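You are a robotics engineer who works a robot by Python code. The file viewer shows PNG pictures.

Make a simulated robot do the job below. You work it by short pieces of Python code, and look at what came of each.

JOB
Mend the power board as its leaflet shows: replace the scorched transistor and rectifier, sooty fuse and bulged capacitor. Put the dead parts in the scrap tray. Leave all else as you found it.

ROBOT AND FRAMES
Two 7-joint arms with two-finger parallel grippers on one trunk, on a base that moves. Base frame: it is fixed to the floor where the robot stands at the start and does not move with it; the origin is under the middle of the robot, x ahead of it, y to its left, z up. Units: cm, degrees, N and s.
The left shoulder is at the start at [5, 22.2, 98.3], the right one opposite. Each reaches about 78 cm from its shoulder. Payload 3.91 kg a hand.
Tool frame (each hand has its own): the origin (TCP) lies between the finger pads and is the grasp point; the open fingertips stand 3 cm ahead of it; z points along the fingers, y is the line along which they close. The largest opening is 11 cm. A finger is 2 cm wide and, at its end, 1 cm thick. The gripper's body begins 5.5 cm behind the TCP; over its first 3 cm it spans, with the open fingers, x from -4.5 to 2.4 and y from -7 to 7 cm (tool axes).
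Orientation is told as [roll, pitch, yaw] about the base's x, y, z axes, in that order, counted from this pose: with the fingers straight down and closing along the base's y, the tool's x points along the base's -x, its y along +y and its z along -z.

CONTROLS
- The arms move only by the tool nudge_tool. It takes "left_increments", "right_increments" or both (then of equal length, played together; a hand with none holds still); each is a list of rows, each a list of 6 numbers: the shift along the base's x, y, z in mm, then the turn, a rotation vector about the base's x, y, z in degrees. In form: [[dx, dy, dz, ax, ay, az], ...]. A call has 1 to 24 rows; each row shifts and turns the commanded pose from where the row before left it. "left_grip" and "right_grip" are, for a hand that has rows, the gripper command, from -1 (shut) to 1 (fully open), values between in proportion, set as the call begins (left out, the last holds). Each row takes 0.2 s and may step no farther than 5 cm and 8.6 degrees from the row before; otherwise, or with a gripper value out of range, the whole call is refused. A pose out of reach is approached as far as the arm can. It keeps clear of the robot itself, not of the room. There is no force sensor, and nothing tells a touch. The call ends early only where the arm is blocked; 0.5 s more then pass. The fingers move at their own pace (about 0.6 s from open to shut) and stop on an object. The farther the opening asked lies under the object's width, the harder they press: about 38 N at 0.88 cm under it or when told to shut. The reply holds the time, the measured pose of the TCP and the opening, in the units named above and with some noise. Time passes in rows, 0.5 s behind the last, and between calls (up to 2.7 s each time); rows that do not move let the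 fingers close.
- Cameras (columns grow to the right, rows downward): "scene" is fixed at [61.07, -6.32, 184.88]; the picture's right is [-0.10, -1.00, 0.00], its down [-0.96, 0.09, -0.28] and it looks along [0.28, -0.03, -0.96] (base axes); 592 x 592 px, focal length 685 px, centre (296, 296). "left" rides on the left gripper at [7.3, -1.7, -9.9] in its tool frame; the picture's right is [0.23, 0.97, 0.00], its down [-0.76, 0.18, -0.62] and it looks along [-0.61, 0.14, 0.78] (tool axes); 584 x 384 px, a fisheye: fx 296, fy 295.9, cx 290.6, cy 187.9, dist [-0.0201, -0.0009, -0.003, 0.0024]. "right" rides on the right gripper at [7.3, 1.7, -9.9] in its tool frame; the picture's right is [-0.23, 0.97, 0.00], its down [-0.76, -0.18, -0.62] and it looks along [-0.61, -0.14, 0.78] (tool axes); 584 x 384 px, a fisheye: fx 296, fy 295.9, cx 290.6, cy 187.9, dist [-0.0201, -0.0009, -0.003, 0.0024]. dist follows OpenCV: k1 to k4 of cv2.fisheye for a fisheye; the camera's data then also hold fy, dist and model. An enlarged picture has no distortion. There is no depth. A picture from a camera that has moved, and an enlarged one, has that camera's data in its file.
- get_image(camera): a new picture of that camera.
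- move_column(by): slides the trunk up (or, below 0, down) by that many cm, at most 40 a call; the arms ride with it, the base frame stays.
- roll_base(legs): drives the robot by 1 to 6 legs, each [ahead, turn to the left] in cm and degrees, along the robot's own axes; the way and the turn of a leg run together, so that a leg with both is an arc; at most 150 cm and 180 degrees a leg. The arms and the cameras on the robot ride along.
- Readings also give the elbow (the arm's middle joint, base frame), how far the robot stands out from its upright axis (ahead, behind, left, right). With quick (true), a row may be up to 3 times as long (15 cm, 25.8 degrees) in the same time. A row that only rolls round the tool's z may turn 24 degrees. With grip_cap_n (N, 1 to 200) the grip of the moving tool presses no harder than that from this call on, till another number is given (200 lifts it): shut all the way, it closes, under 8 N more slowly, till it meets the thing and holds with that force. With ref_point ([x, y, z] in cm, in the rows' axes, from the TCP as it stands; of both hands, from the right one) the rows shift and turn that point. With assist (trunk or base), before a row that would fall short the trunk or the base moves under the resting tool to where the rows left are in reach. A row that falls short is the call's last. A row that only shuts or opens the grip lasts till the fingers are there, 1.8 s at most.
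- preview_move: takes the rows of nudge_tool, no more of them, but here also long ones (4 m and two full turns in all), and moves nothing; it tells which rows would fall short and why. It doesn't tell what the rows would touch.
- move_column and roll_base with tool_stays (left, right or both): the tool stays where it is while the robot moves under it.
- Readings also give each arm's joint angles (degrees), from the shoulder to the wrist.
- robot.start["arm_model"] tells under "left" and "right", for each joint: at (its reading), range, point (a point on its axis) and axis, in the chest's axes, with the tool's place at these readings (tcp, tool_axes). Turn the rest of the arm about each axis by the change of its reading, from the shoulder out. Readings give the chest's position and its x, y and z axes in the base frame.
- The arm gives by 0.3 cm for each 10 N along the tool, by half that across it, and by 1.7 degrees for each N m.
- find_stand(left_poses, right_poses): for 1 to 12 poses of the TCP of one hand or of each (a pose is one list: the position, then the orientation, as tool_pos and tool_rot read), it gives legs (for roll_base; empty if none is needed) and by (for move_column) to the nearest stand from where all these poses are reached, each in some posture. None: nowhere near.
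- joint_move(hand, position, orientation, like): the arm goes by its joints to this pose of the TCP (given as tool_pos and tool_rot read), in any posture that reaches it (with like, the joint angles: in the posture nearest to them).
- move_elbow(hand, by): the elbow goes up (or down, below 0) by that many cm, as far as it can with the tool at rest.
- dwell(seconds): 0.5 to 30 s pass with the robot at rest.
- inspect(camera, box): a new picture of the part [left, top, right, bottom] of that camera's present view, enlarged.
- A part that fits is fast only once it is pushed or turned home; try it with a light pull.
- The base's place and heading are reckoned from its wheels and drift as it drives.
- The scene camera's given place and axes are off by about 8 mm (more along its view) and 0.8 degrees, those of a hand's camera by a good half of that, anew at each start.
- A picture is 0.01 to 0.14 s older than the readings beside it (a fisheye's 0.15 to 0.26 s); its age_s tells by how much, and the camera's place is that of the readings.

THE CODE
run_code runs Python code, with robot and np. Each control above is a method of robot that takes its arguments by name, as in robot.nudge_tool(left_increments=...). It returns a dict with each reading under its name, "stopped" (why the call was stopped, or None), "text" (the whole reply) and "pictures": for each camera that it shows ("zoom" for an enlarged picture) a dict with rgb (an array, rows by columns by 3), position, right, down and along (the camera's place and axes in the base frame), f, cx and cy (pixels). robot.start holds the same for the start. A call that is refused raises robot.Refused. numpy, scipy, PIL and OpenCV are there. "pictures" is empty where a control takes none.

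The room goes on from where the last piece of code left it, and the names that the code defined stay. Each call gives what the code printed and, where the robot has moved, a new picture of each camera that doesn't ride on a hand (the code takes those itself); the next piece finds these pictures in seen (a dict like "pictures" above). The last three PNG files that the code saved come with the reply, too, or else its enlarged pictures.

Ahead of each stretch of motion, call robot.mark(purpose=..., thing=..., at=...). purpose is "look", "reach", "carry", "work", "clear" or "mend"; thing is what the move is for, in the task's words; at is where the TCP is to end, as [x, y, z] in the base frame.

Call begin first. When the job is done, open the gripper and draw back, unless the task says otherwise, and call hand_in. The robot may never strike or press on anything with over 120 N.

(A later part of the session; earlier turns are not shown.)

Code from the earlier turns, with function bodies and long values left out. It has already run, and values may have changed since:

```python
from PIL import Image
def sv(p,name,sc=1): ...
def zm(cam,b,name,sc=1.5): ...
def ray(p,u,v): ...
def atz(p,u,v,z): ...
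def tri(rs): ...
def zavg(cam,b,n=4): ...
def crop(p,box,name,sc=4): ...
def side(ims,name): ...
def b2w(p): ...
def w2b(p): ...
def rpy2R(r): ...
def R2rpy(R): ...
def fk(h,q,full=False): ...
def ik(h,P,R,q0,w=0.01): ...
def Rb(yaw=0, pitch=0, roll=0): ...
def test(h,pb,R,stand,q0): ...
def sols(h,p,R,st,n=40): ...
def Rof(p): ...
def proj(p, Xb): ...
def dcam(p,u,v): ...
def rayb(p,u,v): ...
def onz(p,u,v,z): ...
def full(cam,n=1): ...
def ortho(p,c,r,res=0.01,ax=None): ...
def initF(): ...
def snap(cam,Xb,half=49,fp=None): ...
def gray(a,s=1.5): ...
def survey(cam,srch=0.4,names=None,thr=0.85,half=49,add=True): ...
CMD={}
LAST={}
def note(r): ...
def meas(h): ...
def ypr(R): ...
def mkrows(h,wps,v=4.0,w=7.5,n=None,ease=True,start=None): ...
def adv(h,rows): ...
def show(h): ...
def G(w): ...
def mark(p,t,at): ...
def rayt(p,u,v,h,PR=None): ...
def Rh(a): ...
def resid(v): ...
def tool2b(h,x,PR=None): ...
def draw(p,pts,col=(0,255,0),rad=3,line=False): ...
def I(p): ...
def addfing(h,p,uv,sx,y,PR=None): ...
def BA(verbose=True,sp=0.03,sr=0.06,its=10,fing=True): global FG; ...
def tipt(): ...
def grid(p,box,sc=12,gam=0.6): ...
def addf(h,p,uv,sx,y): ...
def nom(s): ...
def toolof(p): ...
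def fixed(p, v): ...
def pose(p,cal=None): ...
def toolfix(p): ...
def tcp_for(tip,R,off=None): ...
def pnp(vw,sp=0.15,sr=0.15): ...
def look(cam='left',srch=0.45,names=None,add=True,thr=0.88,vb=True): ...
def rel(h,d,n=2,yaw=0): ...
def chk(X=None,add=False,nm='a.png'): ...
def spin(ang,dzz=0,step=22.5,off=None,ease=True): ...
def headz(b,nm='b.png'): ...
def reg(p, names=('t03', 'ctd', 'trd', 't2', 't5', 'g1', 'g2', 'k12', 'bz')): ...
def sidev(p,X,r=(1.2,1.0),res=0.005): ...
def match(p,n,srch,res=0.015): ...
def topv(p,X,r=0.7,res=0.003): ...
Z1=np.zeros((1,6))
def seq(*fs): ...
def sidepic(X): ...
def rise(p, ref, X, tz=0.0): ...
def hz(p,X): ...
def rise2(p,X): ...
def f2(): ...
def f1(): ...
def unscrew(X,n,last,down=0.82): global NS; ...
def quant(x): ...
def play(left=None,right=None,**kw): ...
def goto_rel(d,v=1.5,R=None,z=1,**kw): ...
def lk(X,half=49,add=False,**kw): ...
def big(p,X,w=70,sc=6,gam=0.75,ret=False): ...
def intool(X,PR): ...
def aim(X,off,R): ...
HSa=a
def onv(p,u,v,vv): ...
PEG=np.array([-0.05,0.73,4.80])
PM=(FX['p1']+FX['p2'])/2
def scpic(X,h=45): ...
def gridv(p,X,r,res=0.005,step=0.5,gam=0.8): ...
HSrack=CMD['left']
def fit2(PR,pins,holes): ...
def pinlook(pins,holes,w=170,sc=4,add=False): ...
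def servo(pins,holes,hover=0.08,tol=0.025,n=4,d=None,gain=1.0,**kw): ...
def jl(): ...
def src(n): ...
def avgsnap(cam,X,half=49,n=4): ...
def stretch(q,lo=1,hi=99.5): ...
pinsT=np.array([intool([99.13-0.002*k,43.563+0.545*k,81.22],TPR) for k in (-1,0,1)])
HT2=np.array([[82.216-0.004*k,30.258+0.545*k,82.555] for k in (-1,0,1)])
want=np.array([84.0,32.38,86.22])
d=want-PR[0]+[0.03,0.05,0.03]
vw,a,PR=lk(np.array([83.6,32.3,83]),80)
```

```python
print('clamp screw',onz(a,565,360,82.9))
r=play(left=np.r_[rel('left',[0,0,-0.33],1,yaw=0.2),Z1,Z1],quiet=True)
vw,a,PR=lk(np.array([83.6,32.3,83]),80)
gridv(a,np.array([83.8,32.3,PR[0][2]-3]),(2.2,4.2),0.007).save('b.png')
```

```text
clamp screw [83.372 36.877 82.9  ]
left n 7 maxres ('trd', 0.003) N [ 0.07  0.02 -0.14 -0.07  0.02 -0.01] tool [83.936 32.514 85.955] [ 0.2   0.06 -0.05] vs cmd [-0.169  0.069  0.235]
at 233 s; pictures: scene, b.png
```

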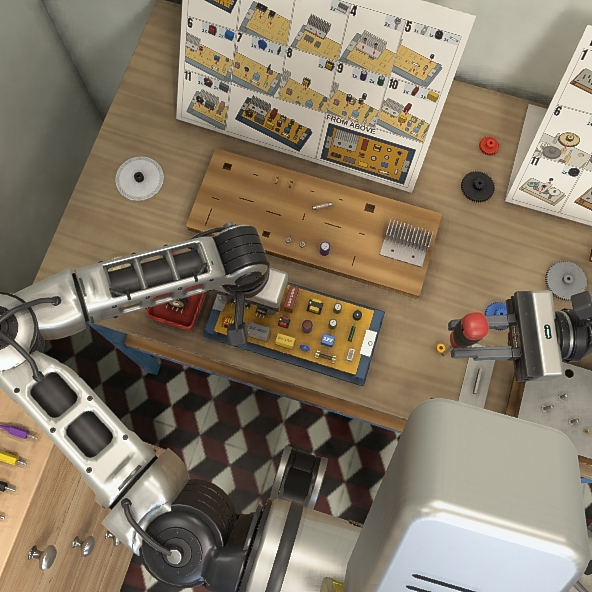

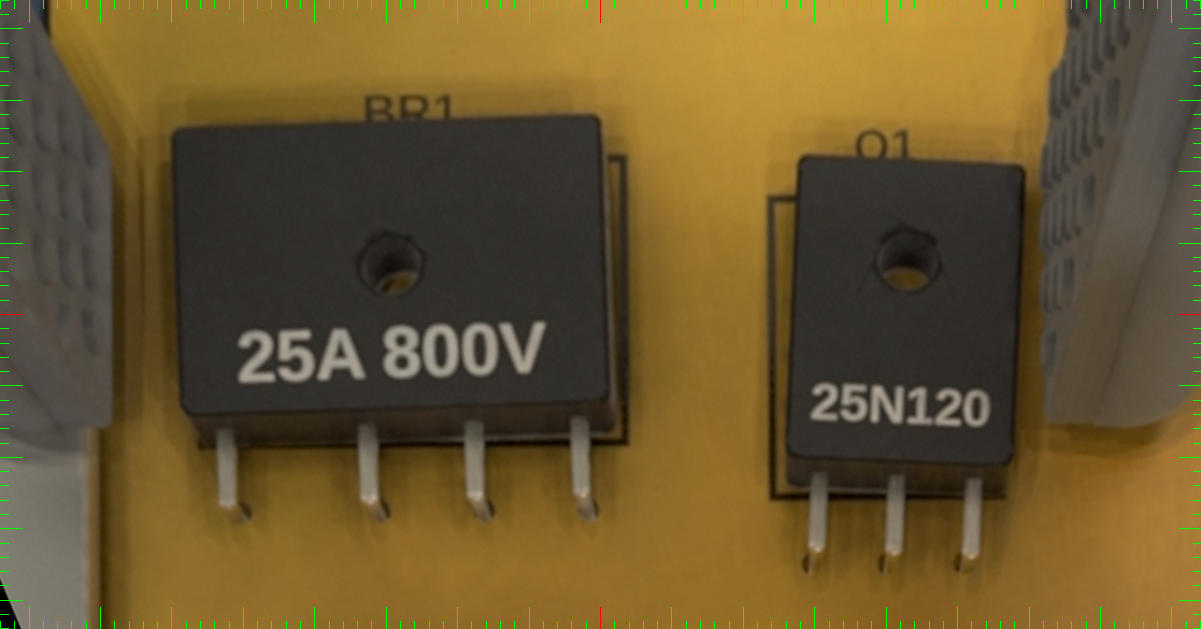

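```python
r=play(left=np.r_[rel('left',[0,-0.11,-0.05],1),Z1,Z1],quiet=True)
vw,a,PR=lk(np.array([83.6,32.3,83]),80)
if abs(PR[0][1]-32.39)<0.035 and PR[0][2]<85.94:
    r=play(left=np.r_[Z1,Z1],lg=G(5.68),grip_cap_n=4)
    vw,a,PR=lk(np.array([83.6,32.3,83]),80)
gridv(a,np.array([83.8,32.3,83.055]),(2.2,4.2),0.007).save('b.png')
```

```text
left n 7 maxres ('trd', 0.003) N [ 0.03 -0.06 -0.04 -0.05 -0.07  0.09] tool [83.907 32.338 85.849] [0.23 0.01 0.01] vs cmd [-0.2    0.001  0.179]
at 234 s; pictures: scene, b.png
```

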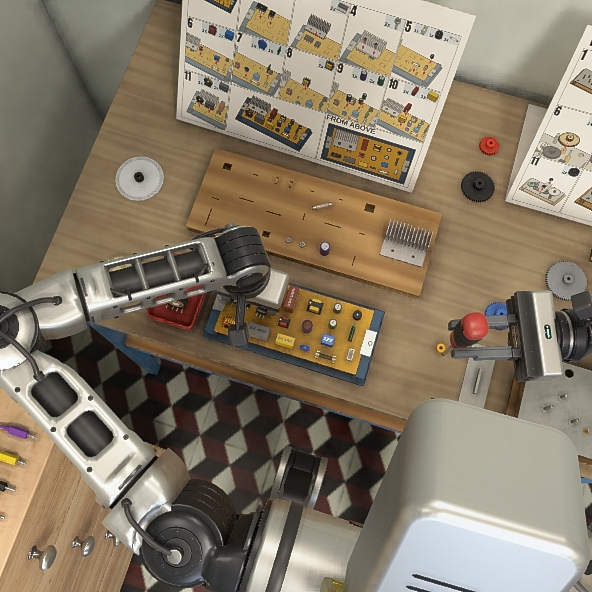

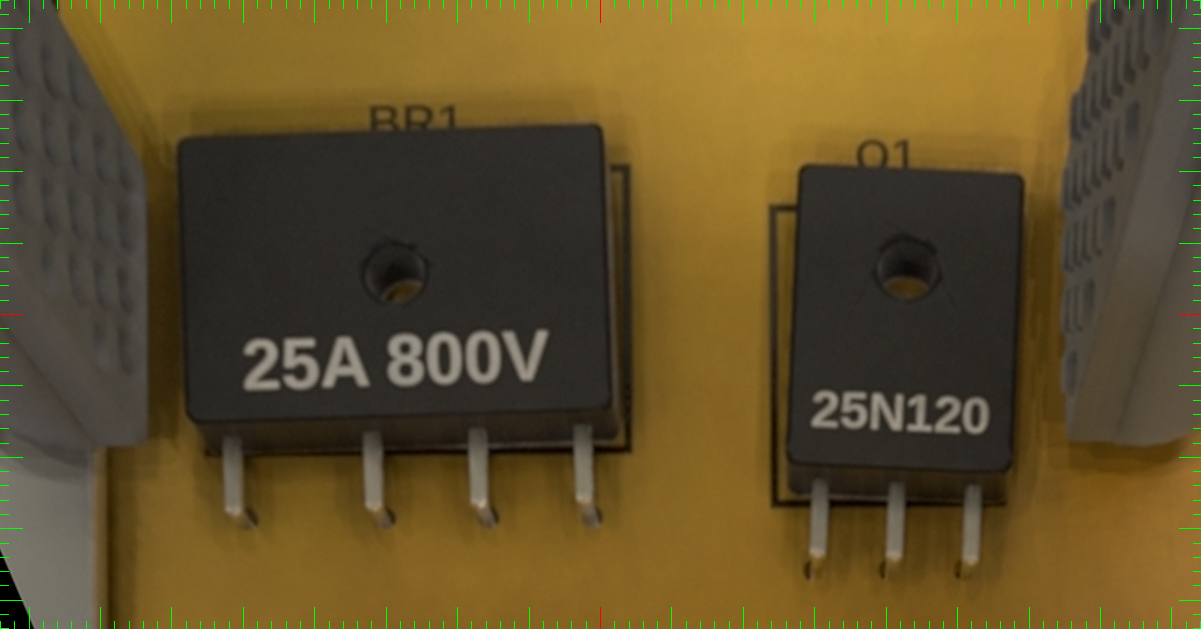

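```python
r=play(left=np.r_[rel('left',[0,0.045,0.02],1),Z1,Z1],quiet=True)
vw,a,PR=lk(np.array([83.6,32.3,83]),80)
if abs(PR[0][1]-32.39)<0.045 and PR[0][2]<85.94:
    r=play(left=np.r_[Z1,Z1],lg=G(5.68),grip_cap_n=4)
    vw,a,PR=lk(np.array([83.6,32.3,83]),80)
gridv(a,np.array([83.8,32.3,83.055]),(2.2,4.2),0.007).save('b.png')
```

```text
left n 7 maxres ('trd', 0.004) N [ 0.02 -0.07 -0.03 -0.05 -0.04  0.13] tool [83.908 32.336 85.841] [0.17 0.05 0.01] vs cmd [-0.202 -0.046  0.151]
at 234 s; pictures: scene, b.png
```

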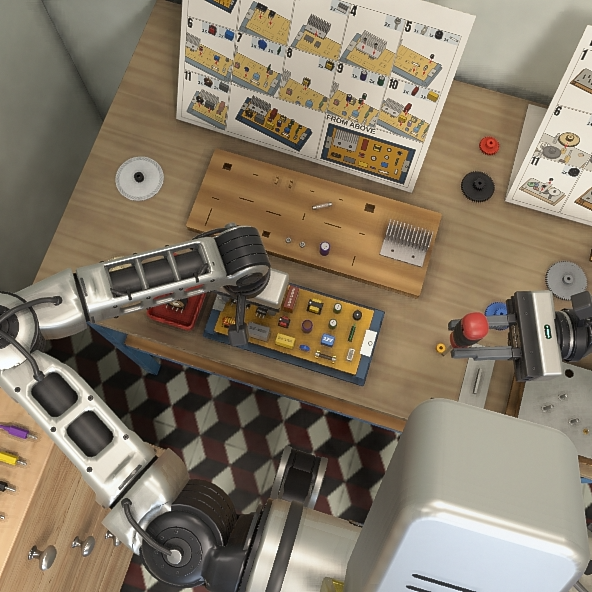

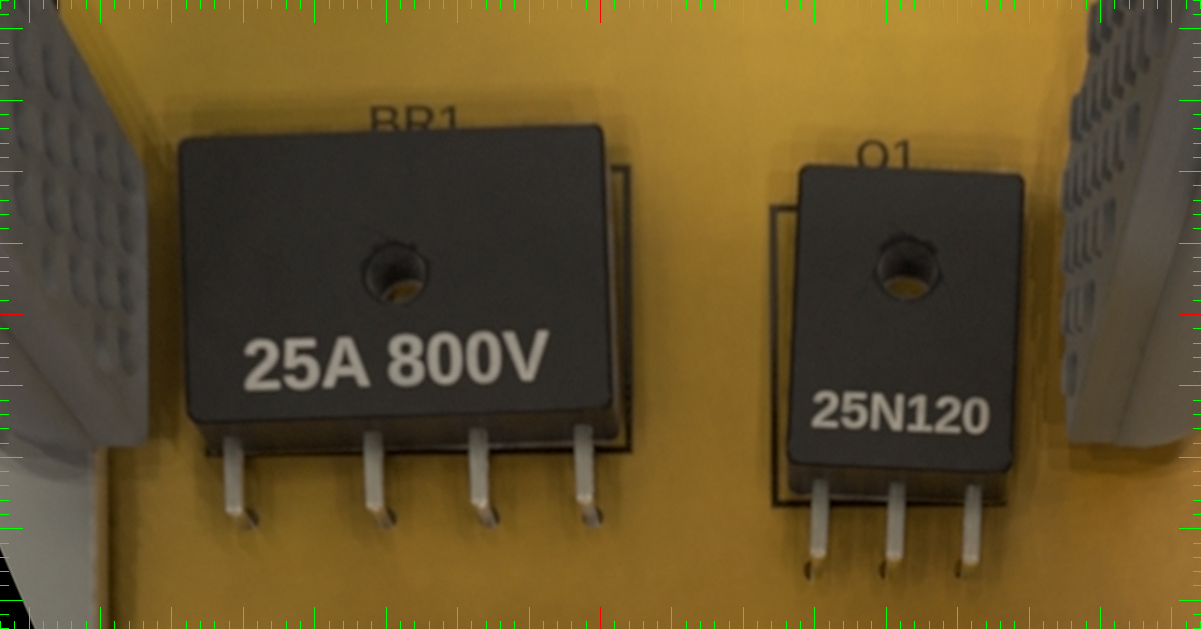

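```python
r=play(left=np.r_[Z1,Z1],lg=G(5.7),grip_cap_n=5)
vw,a,PR=lk(np.array([83.6,32.3,83]),80)
gridv(a,np.array([83.8,32.3,83.055]),(2.2,4.2),0.007).save('b.png')
```

```text
left t 235.2 pos [84.05 32.32 85.86] err [-0.06 -0.06  0.17] ypr [0.7 0.1 0. ] rerr [-0.   0.1  0.1] w 5.68 q [ 112.   65. -119.  120.   94.  -78.   53.] el [ 65.  54. 111.]
left n 7 maxres ('t2', 0.003) N [ 0.13 -0.15  0.02  0.   -0.07  0.06] tool [83.986 32.384 85.861] [0.7  0.03 0.01] vs cmd [-0.124  0.002  0.171]
at 235 s; pictures: scene, b.png
```

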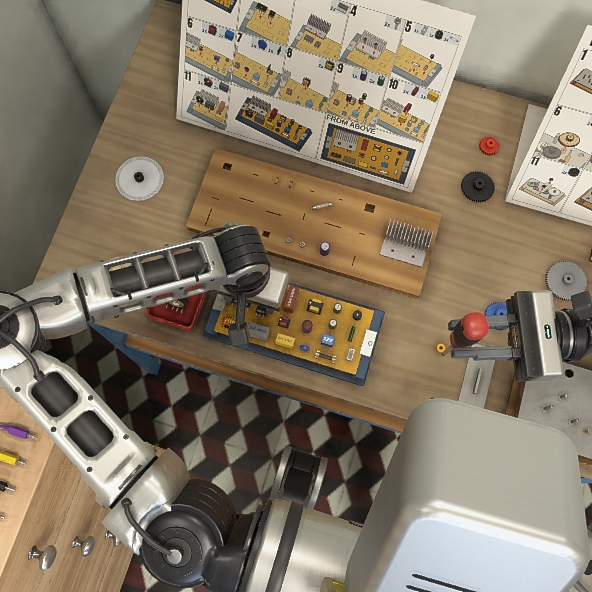

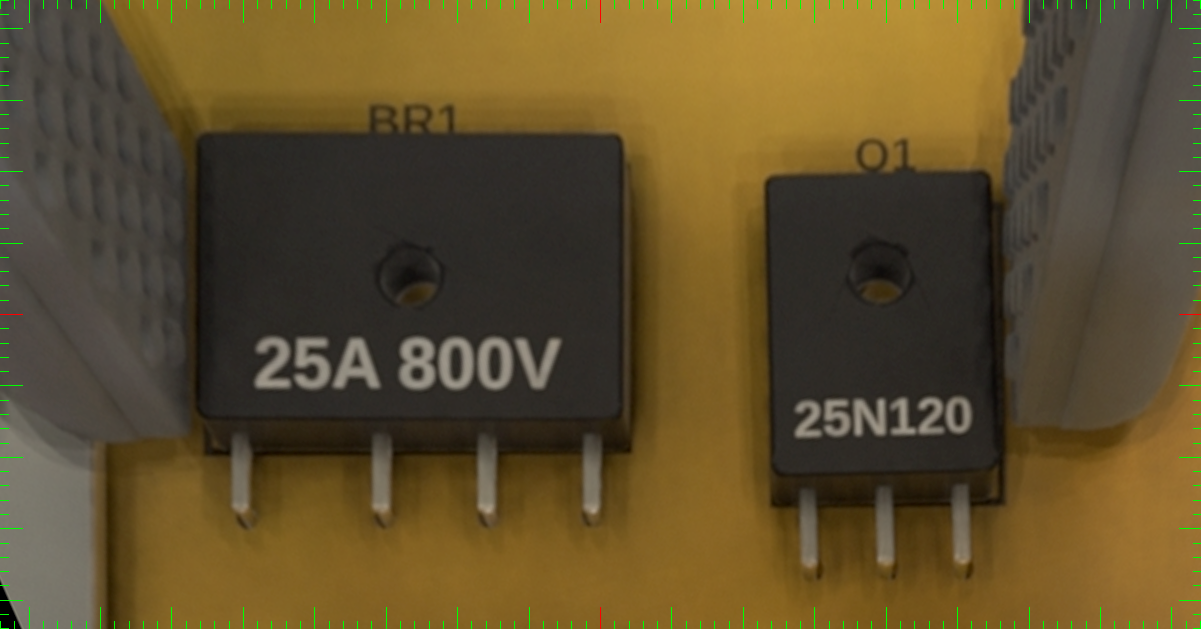

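```python
names=[k for k,v in list(globals().items()) if isinstance(v,dict) and 'rgb' in v]
print(names)
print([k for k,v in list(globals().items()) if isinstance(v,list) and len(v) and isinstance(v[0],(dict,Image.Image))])
ims=[]
for k in names:
    im=I(globals()[k]).convert('RGB').resize((170,170))
    from PIL import ImageDraw
    ImageDraw.Draw(im).text((2,2),k,fill=(0,255,0));ims.append(im)
W=9;H=(len(ims)+W-1)//W;o=Image.new('RGB',(W*170,H*170))
for i,im in enumerate(ims): o.paste(im,(i%W*170,i//W*170))
o.save('a.png')
import os;print(os.listdir('.'))
```

```text
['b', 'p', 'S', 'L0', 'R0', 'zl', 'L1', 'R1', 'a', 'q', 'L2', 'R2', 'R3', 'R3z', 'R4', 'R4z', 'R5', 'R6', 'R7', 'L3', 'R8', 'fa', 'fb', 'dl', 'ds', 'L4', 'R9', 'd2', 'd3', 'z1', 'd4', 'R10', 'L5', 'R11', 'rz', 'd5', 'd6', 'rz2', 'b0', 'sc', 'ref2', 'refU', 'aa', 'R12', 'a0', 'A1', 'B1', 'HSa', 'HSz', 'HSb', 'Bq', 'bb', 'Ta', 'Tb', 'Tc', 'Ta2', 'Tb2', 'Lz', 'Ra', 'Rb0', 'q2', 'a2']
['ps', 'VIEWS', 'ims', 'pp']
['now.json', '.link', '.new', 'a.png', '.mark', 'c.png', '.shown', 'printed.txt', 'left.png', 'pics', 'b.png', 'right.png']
at 235 s; pictures: a.png
```

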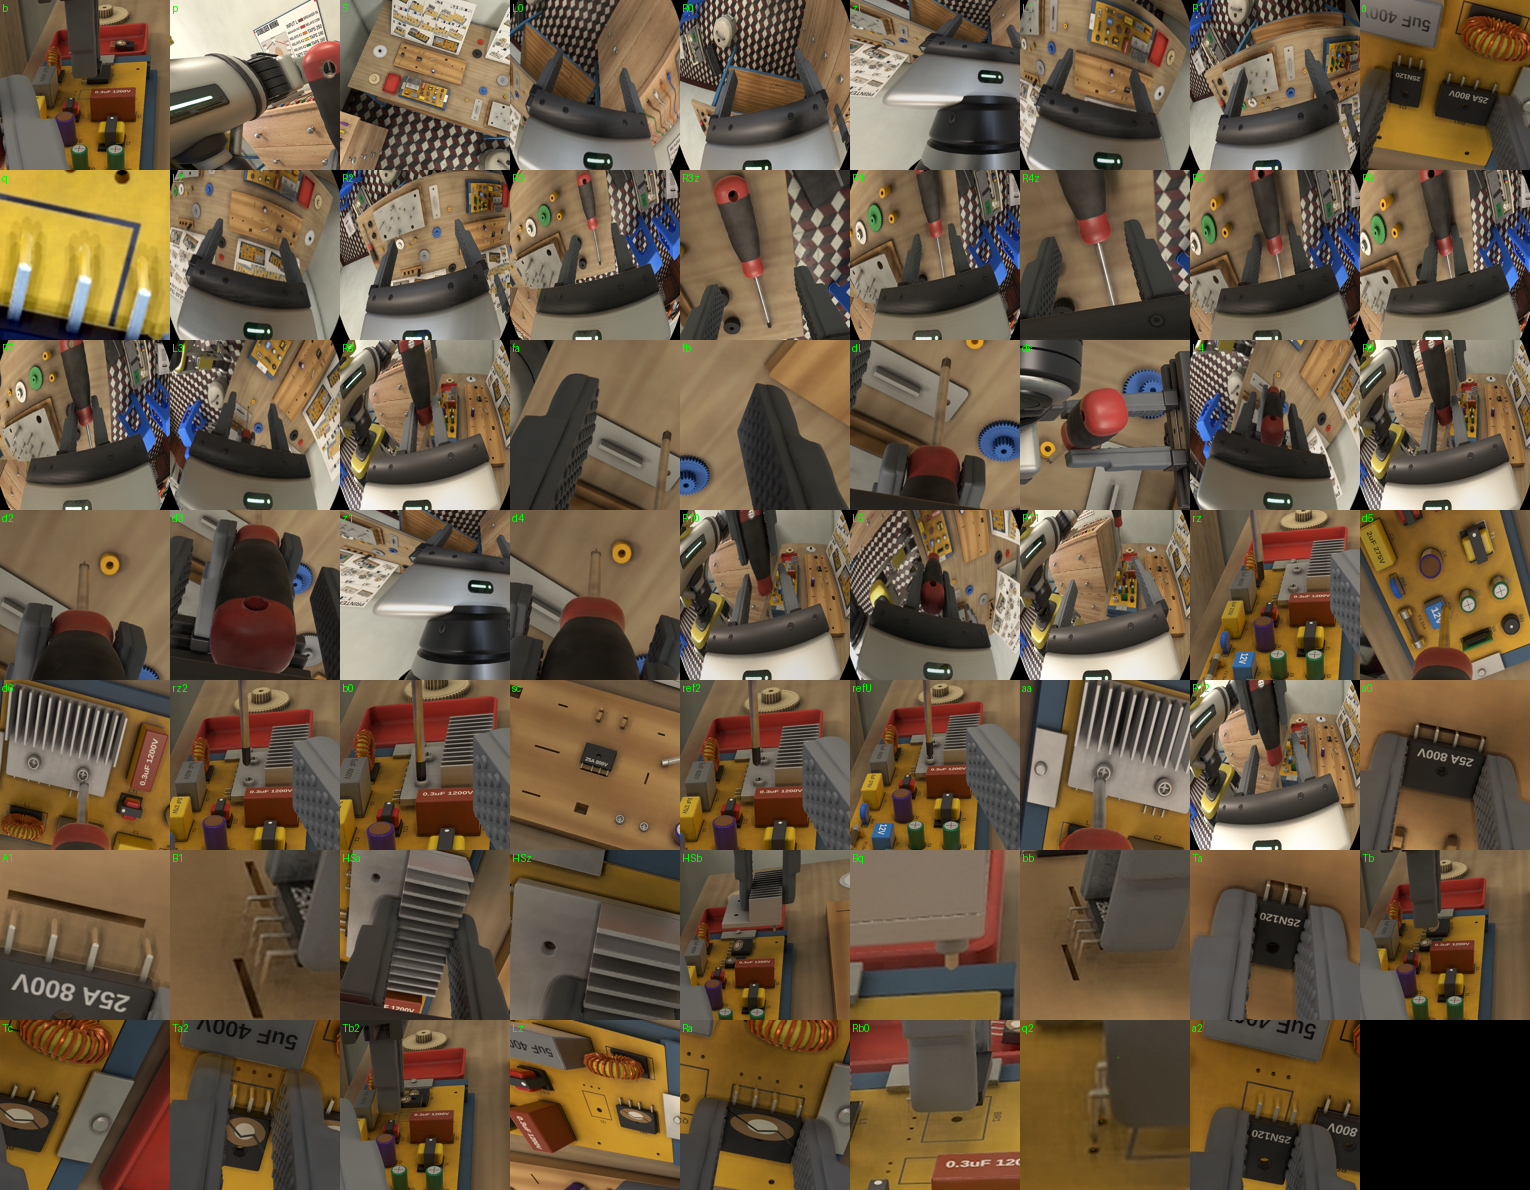

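```python
z1_=zavg('scene',[280,0,420,100],4);I(z1_).resize((1260,900),Image.LANCZOS).save('a.png')
z2_=zavg('scene',[175,0,315,130],4);I(z2_).resize((1120,1040),Image.LANCZOS).save('b.png')
z3_=zavg('scene',[300,60,440,190],4);I(z3_).resize((1120,1040),Image.LANCZOS).save('c.png')
```

```text
at 235 s; pictures: a.png, b.png, c.png
```

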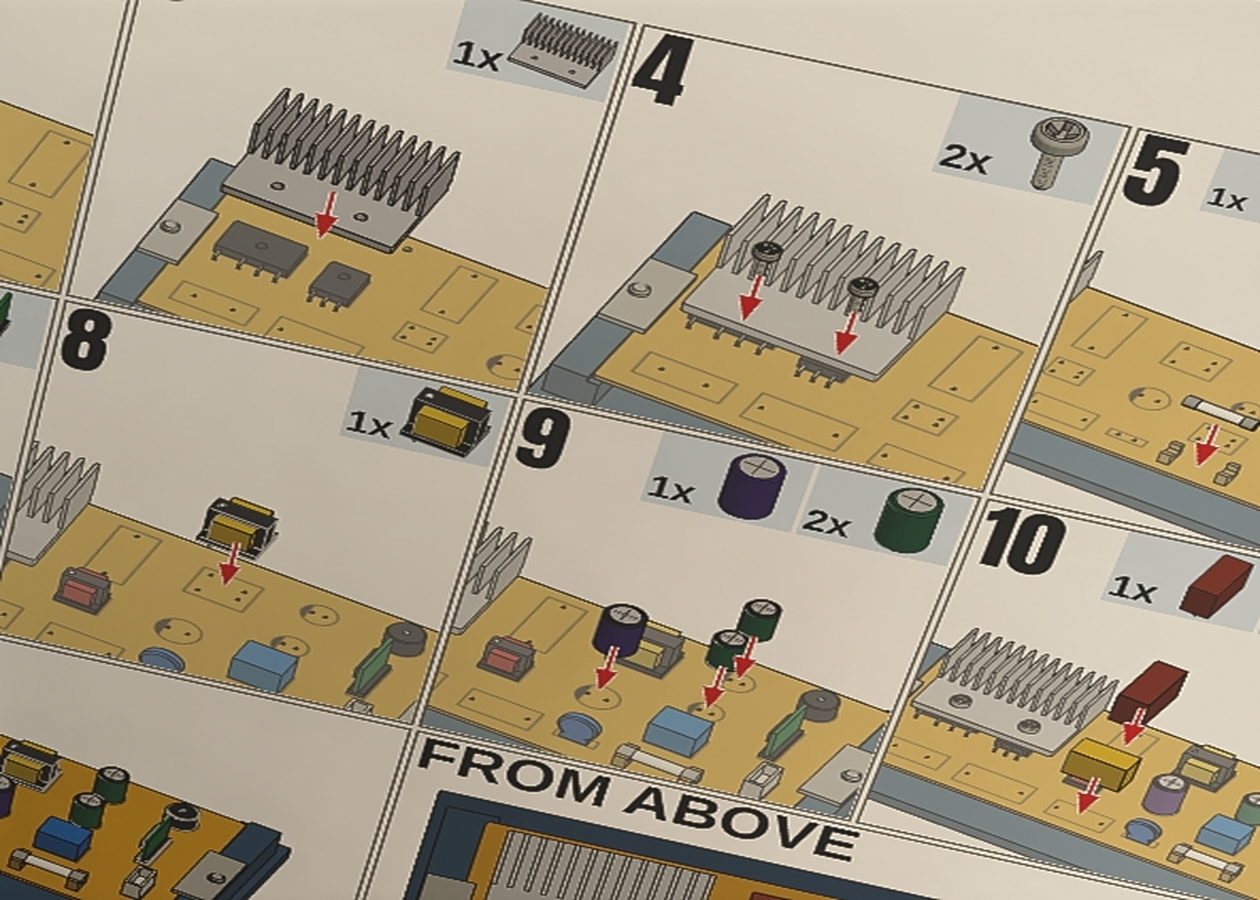

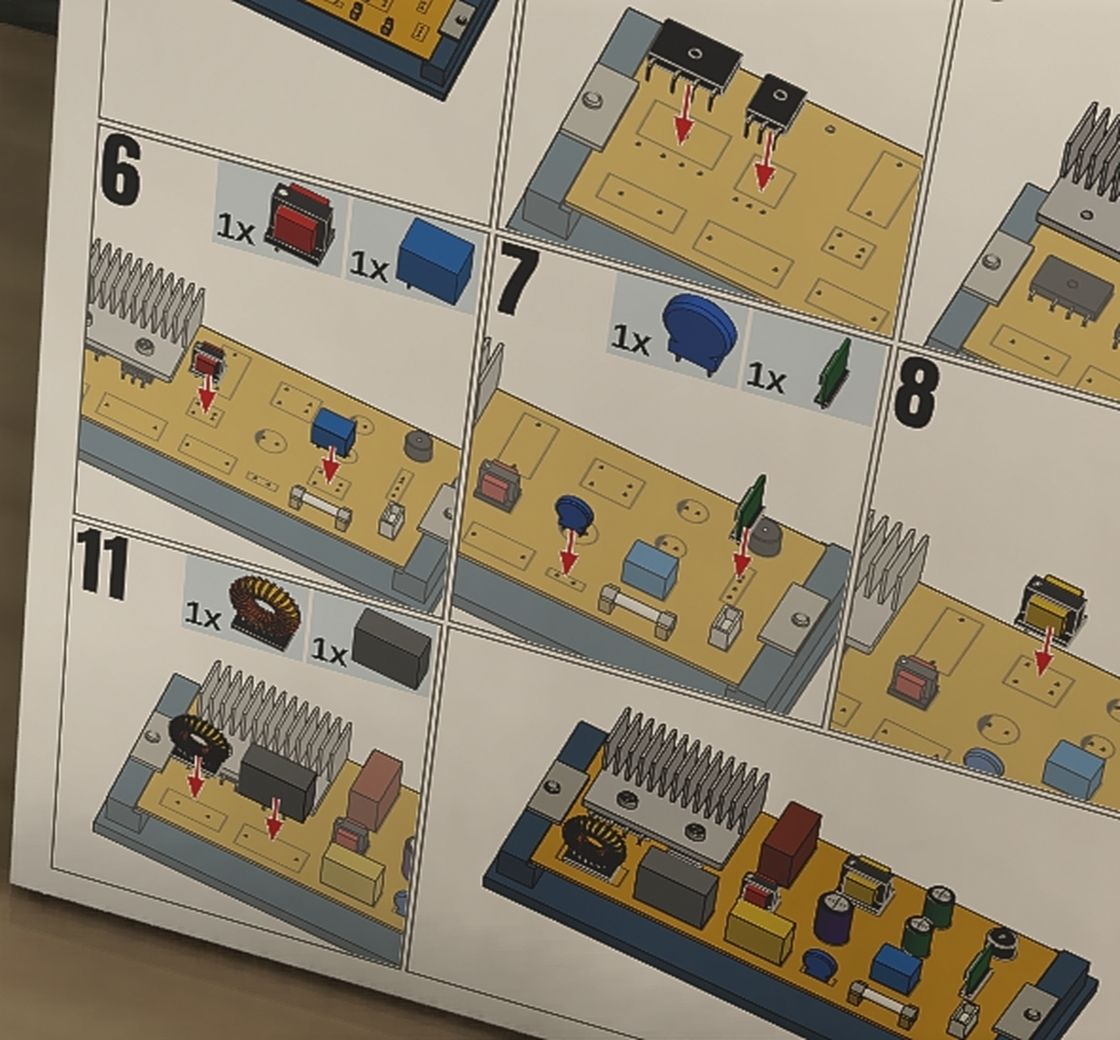

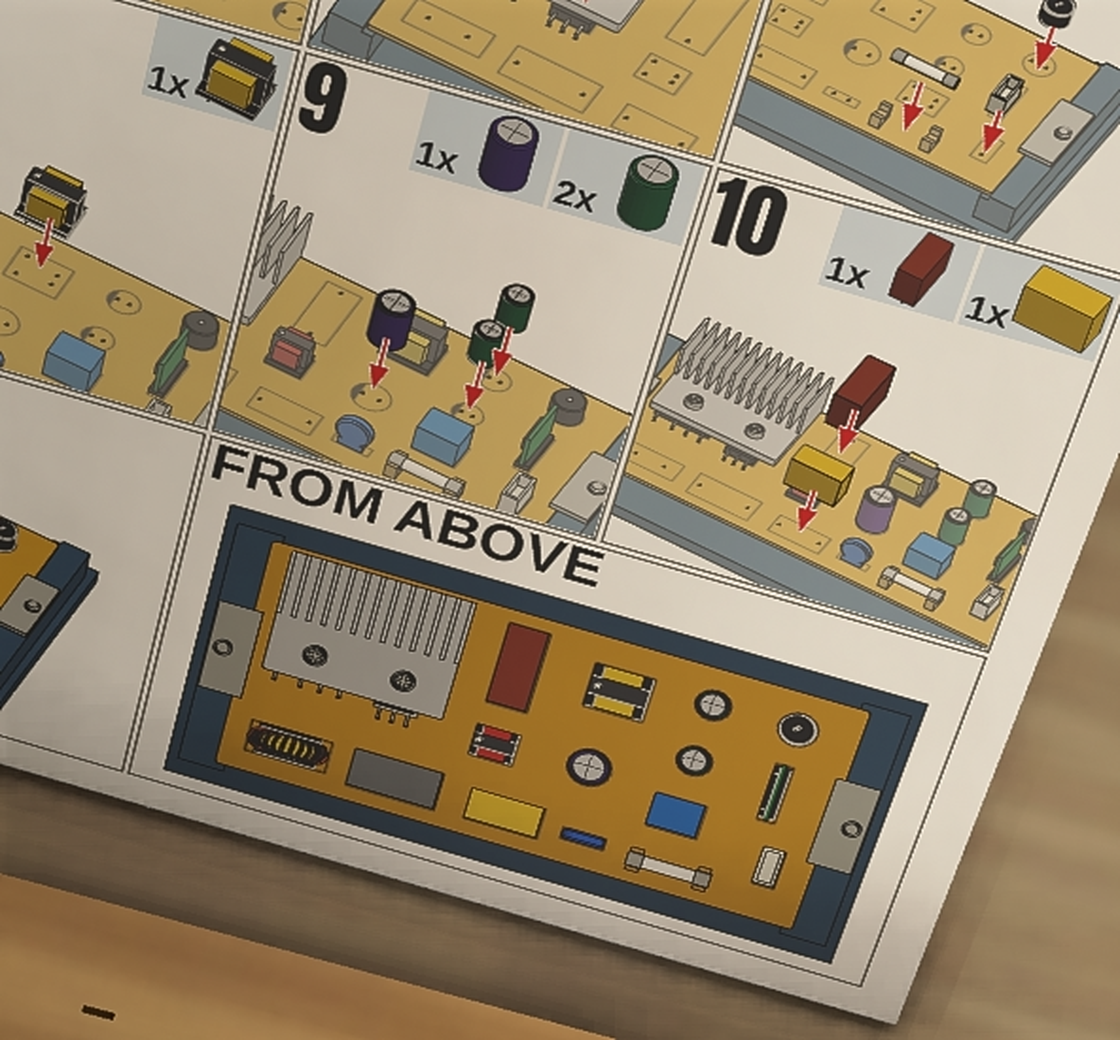

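```python
print(HSrack[0],ypr(HSrack[1]),PEG,PM)
mark('clear','transistor and rectifier',[84.3,32,89.5])
P0=CMD['left'][0]
r=play(left=np.r_[Z1,mkrows('left',[(P0+[0,0,1.2],None),(P0+[0.3,-0.2,3.6],None)],v=1.8),Z1],lg=G(6.2),grip_cap_n=28)
vw,a,PR=lk(np.array([83.6,32.3,83]),60)
gridv(a,np.array([83.8,32.3,83.055]),(2.2,4.2),0.007).save('b.png')
mark('reach','heat sink',[102.0,11.93,85.55])
tg=HSrack[0]+[0,0,2.6]
rows=mkrows('left',[([89,27.5,91],Rb(-24)),([98.5,15.5,90.8],Rb(-75)),(tg+[-.3,.3,0.9],HSrack[1]),(tg,HSrack[1])],v=3.5,w=8.2)
pv=robot.preview_move(left_increments=rows.tolist());print(len(rows),pv['text'][:300])
r=play(left=np.r_[rows,Z1,Z1],lg=G(4.2))
vw=look(add=False);a=fixed(snap('left',np.array([102,11.9,84]),110),vw);PR=toolfix(a)
sv(vw['p'],'c.png',2);I(a).save('a.png')
```

```text
[102.013  12.138  85.32 ] [-89.7     0.02   -0.002] [-0.05  0.73  4.8 ] [102.765  11.886  81.724]
left t 237.0 pos [84.14 32.04 89.69] err [-0.27 -0.14  0.4 ] ypr [0.3 0.1 0. ] rerr [ 0.   0.1 -0.3] w 6.15 q [ 115.   64. -115.  120.   98.  -83.   52.] el [ 65.  54. 112.]
left n 7 maxres ('g2', 0.004) N [-0.03 -0.05 -0.02  0.06 -0.    0.01] tool [84.145 32.058 89.5  ] [ 0.4  -0.02 -0.02] vs cmd [-0.266 -0.126  0.21 ]
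13 every row is in reach
left t 240.1 pos [101.95  11.91  88.32] err [-0.06 -0.23  0.4 ] ypr [-89.8   0.    0. ] rerr [-0.  -0.  -0.1] w 4.18 q [  98.   12. -104.   61.  103.  -84.  -42.] el [ 81.  32. 110.]
left n 1 maxres ('bz', 0.141) N [0. 0. 0. 0. 0. 0.] tool [101.821  11.942  88.146] [-89.77   0.02  -0.07] vs cmd [-0.193 -0.196  0.226]
at 240 s; pictures: scene, b.png, c.png, a.png
```

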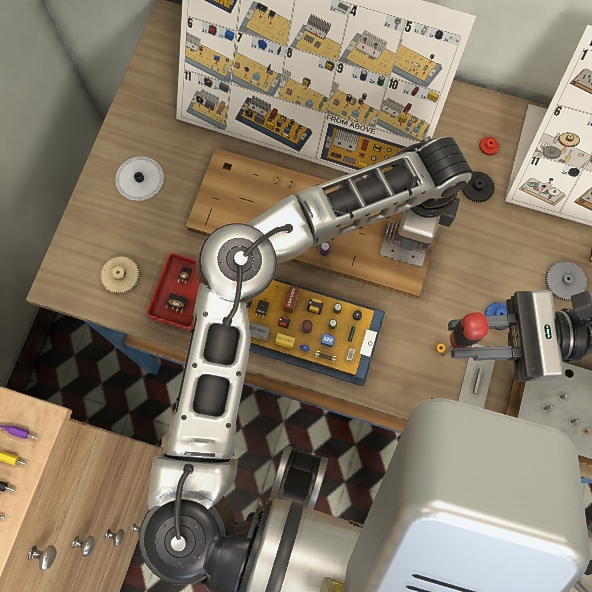

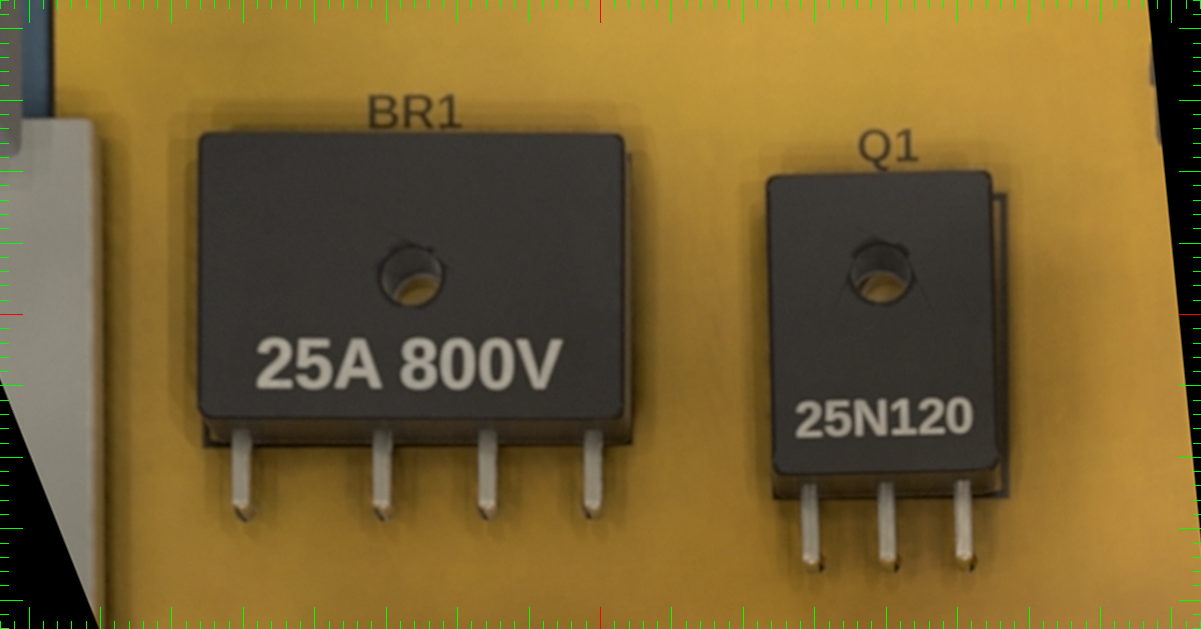

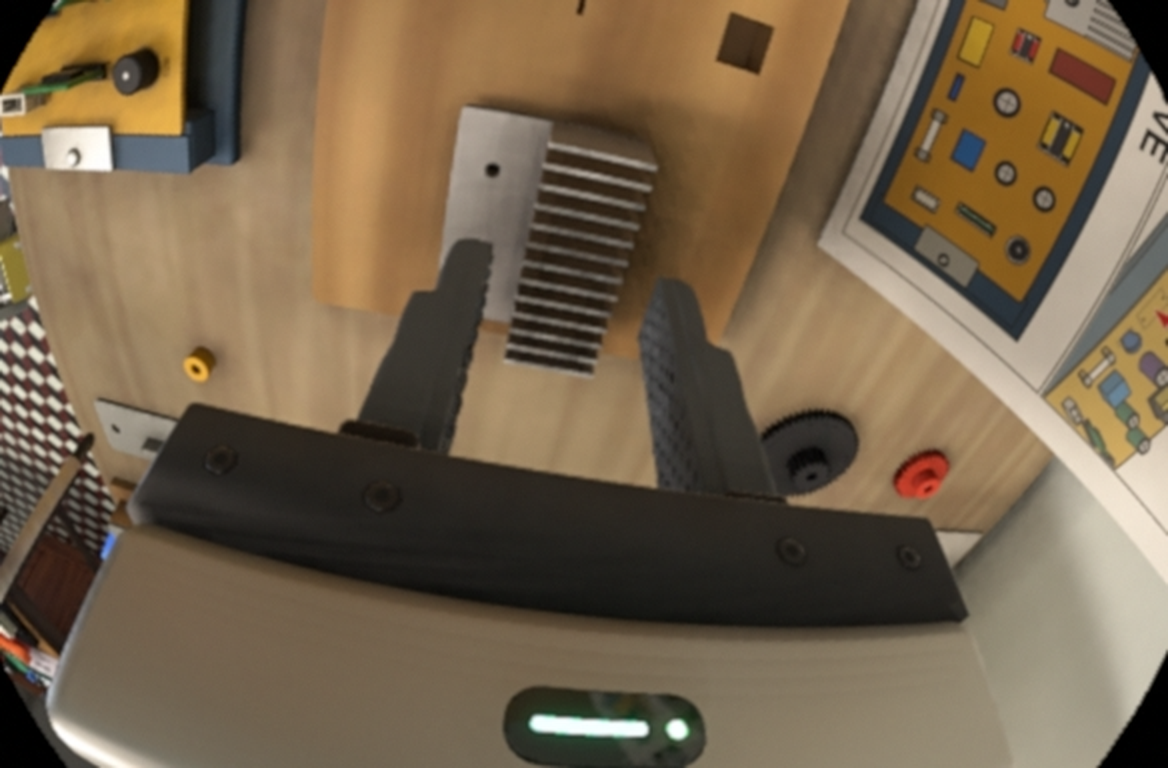

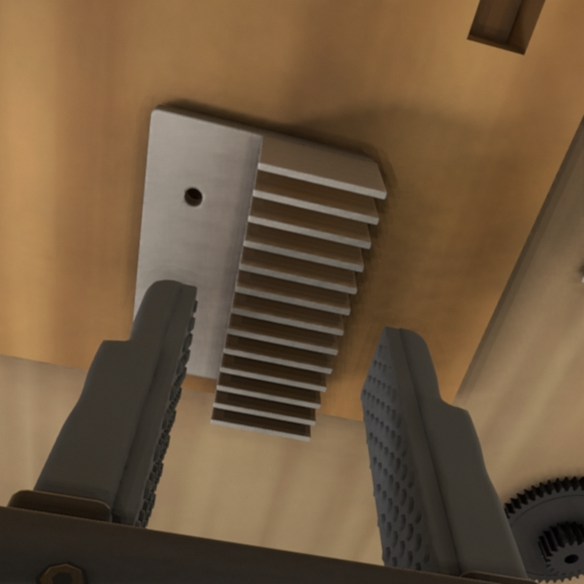

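```python
gridv(a,np.array([102.0,11.9,84.365]),(2.6,4.2),0.008).save('a.png')
gridv(HSa,np.array([86.985,31.972,85.7]),(2.6,4.2),0.008).save('b.png')
print(toolfix(HSa)[0],ypr(toolfix(HSa)[1]))
```

```text
[86.985 31.972 86.866] [-89.344   0.014   0.067]
at 240 s; pictures: a.png, b.png
```

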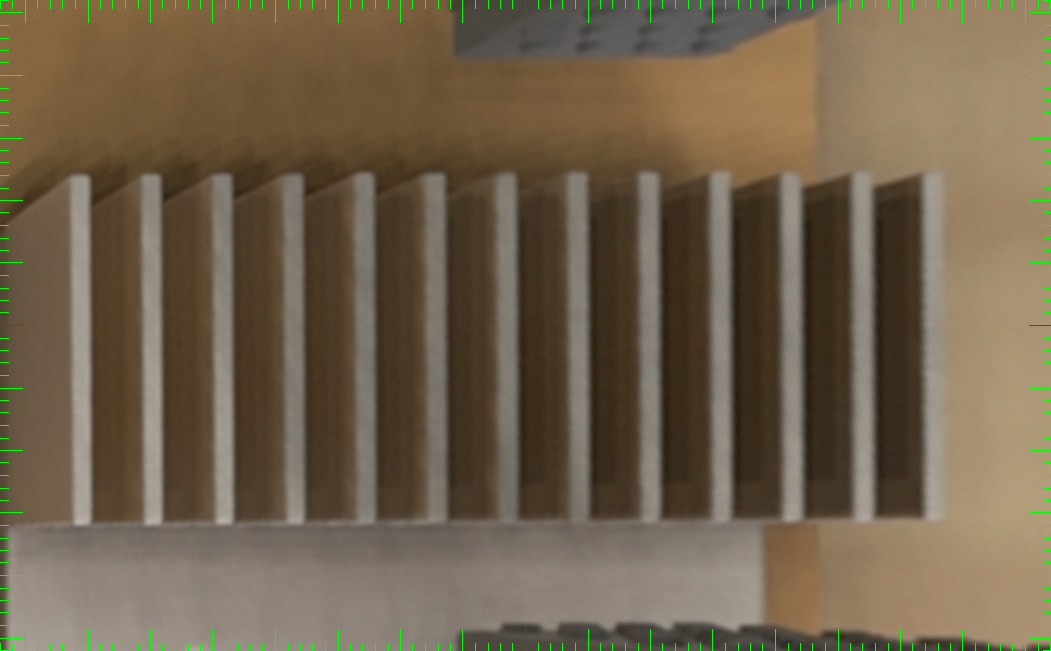

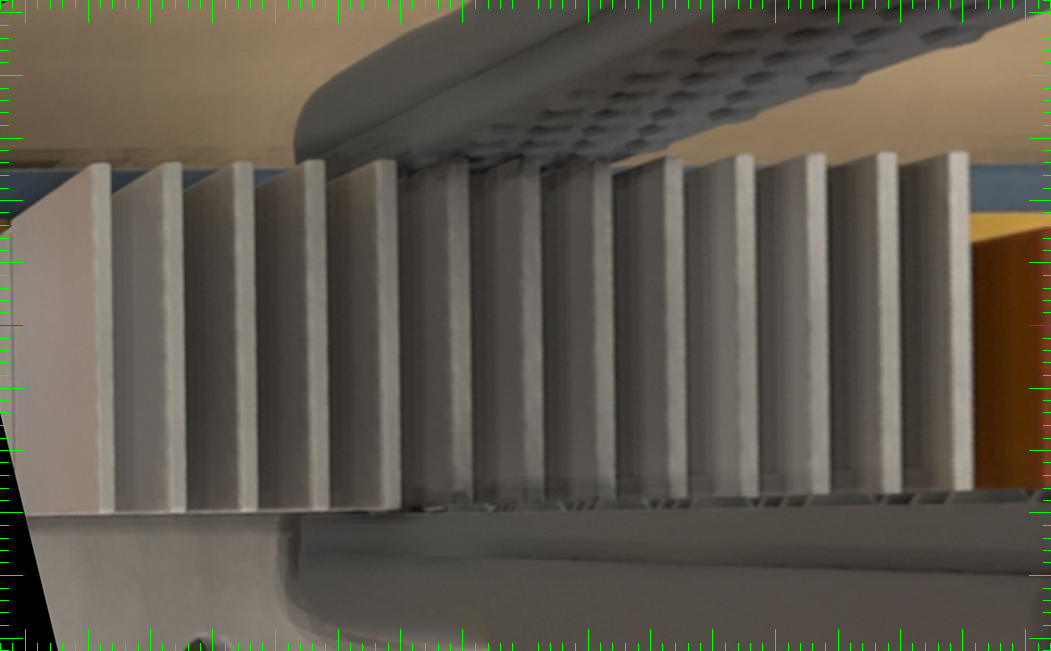

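```python
P0=CMD['left'][0]
r=play(left=np.r_[mkrows('left',[(P0+[0.06,0.08,-2.6],None)],v=1.2),Z1],lg=G(3.7))
a=snap('left',np.array([102,11.9,84]),130);PR=toolfix(a);print(PR[0])
gridv(a,np.array([102.0,11.9,84.365]),(2.6,4.2),0.008).save('a.png')
```

```text
left t 241.3 pos [101.97  12.08  85.66] err [-0.11 -0.14  0.34] ypr [-89.8   0.    0. ] rerr [-0.  -0.  -0.1] w 3.67 q [  96.   12. -106.   61.  102.  -80.  -43.] el [ 81.  32. 109.]
[102.02   12.111  85.658]
at 241 s; pictures: scene, a.png
```

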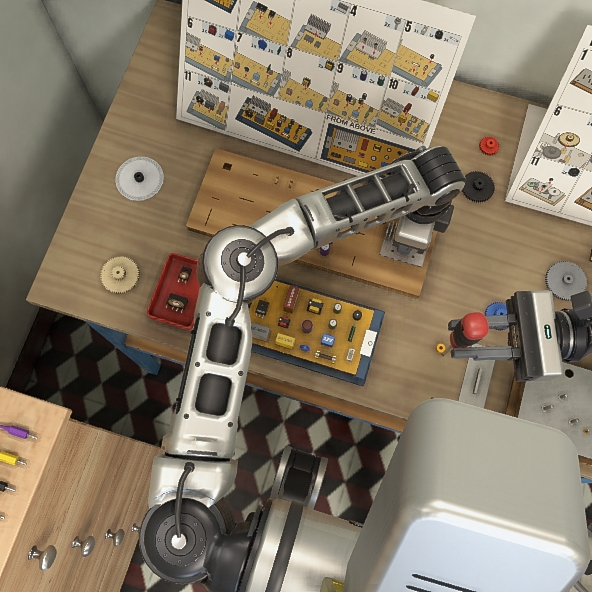

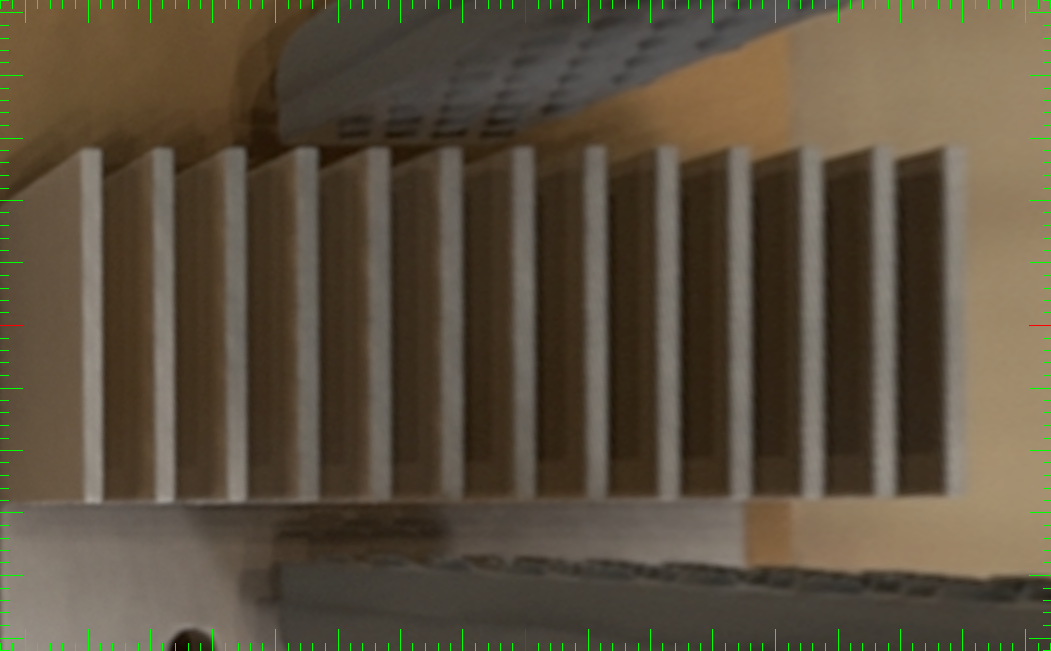

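```python
r=play(left=np.r_[Z1,Z1],lg=-1,grip_cap_n=28)
g0=snap('left',np.array([101,13,83]),110)
assert 2.5<LAST['left_gripper_width']<2.95
R=Rb(-89.55)
tg=np.array([86.985,32.1,86.866+2.3])-np.array([-0.15,-0.12,0.2])
mark('carry','heat sink',[86.985,32.0,86.87])
P0=CMD['left'][0]
rows=mkrows('left',[(P0+[0,0,1.6],None),(P0+[-.6,1.0,5.0],None),([96,21,91.6],R),([88.6,30.6,91.2],R),(tg+[0.1,-0.1,0.9],R),(tg,R)],v=2.8)
r=play(left=np.r_[rows,Z1,Z1])
vw=look(add=False);a=fixed(snap('left',np.array([86,33,85.5]),110),vw);PR=toolfix(a)
sv(vw['p'],'c.png',2);side([I(g0),I(a)],'a.png')
b=reg(snap('right',np.array([86,29,84]),49));print(b['nobs']);I(b).resize((1168,1168),Image.LANCZOS).save('b.png')
```

```text
left t 242.5 pos [101.99  12.09  85.64] err [-0.08 -0.13  0.32] ypr [-89.8   0.    0.1] rerr [-0.  -0.1 -0.1] w 2.72 q [  96.   12. -106.   61.  102.  -80.  -43.] el [ 81.  32. 109.]
left t 245.4 pos [86.99 32.1  89.32] err [-0.14 -0.12  0.35] ypr [-89.8   0.    0.1] rerr [-0.  -0.1 -0.3] w 2.72 q [ 109.   61. -109.  113.   97.  -84.  -40.] el [ 67.  52. 111.]
left n 11 maxres ('rf', 0.008) N [ 0.02 -0.01 -0.07  0.03 -0.04 -0.04] tool [87.063 32.085 89.261] [-89.82   0.05  -0.07] vs cmd [-0.071 -0.135  0.291]
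6
at 245 s; pictures: scene, c.png, a.png, b.png
```

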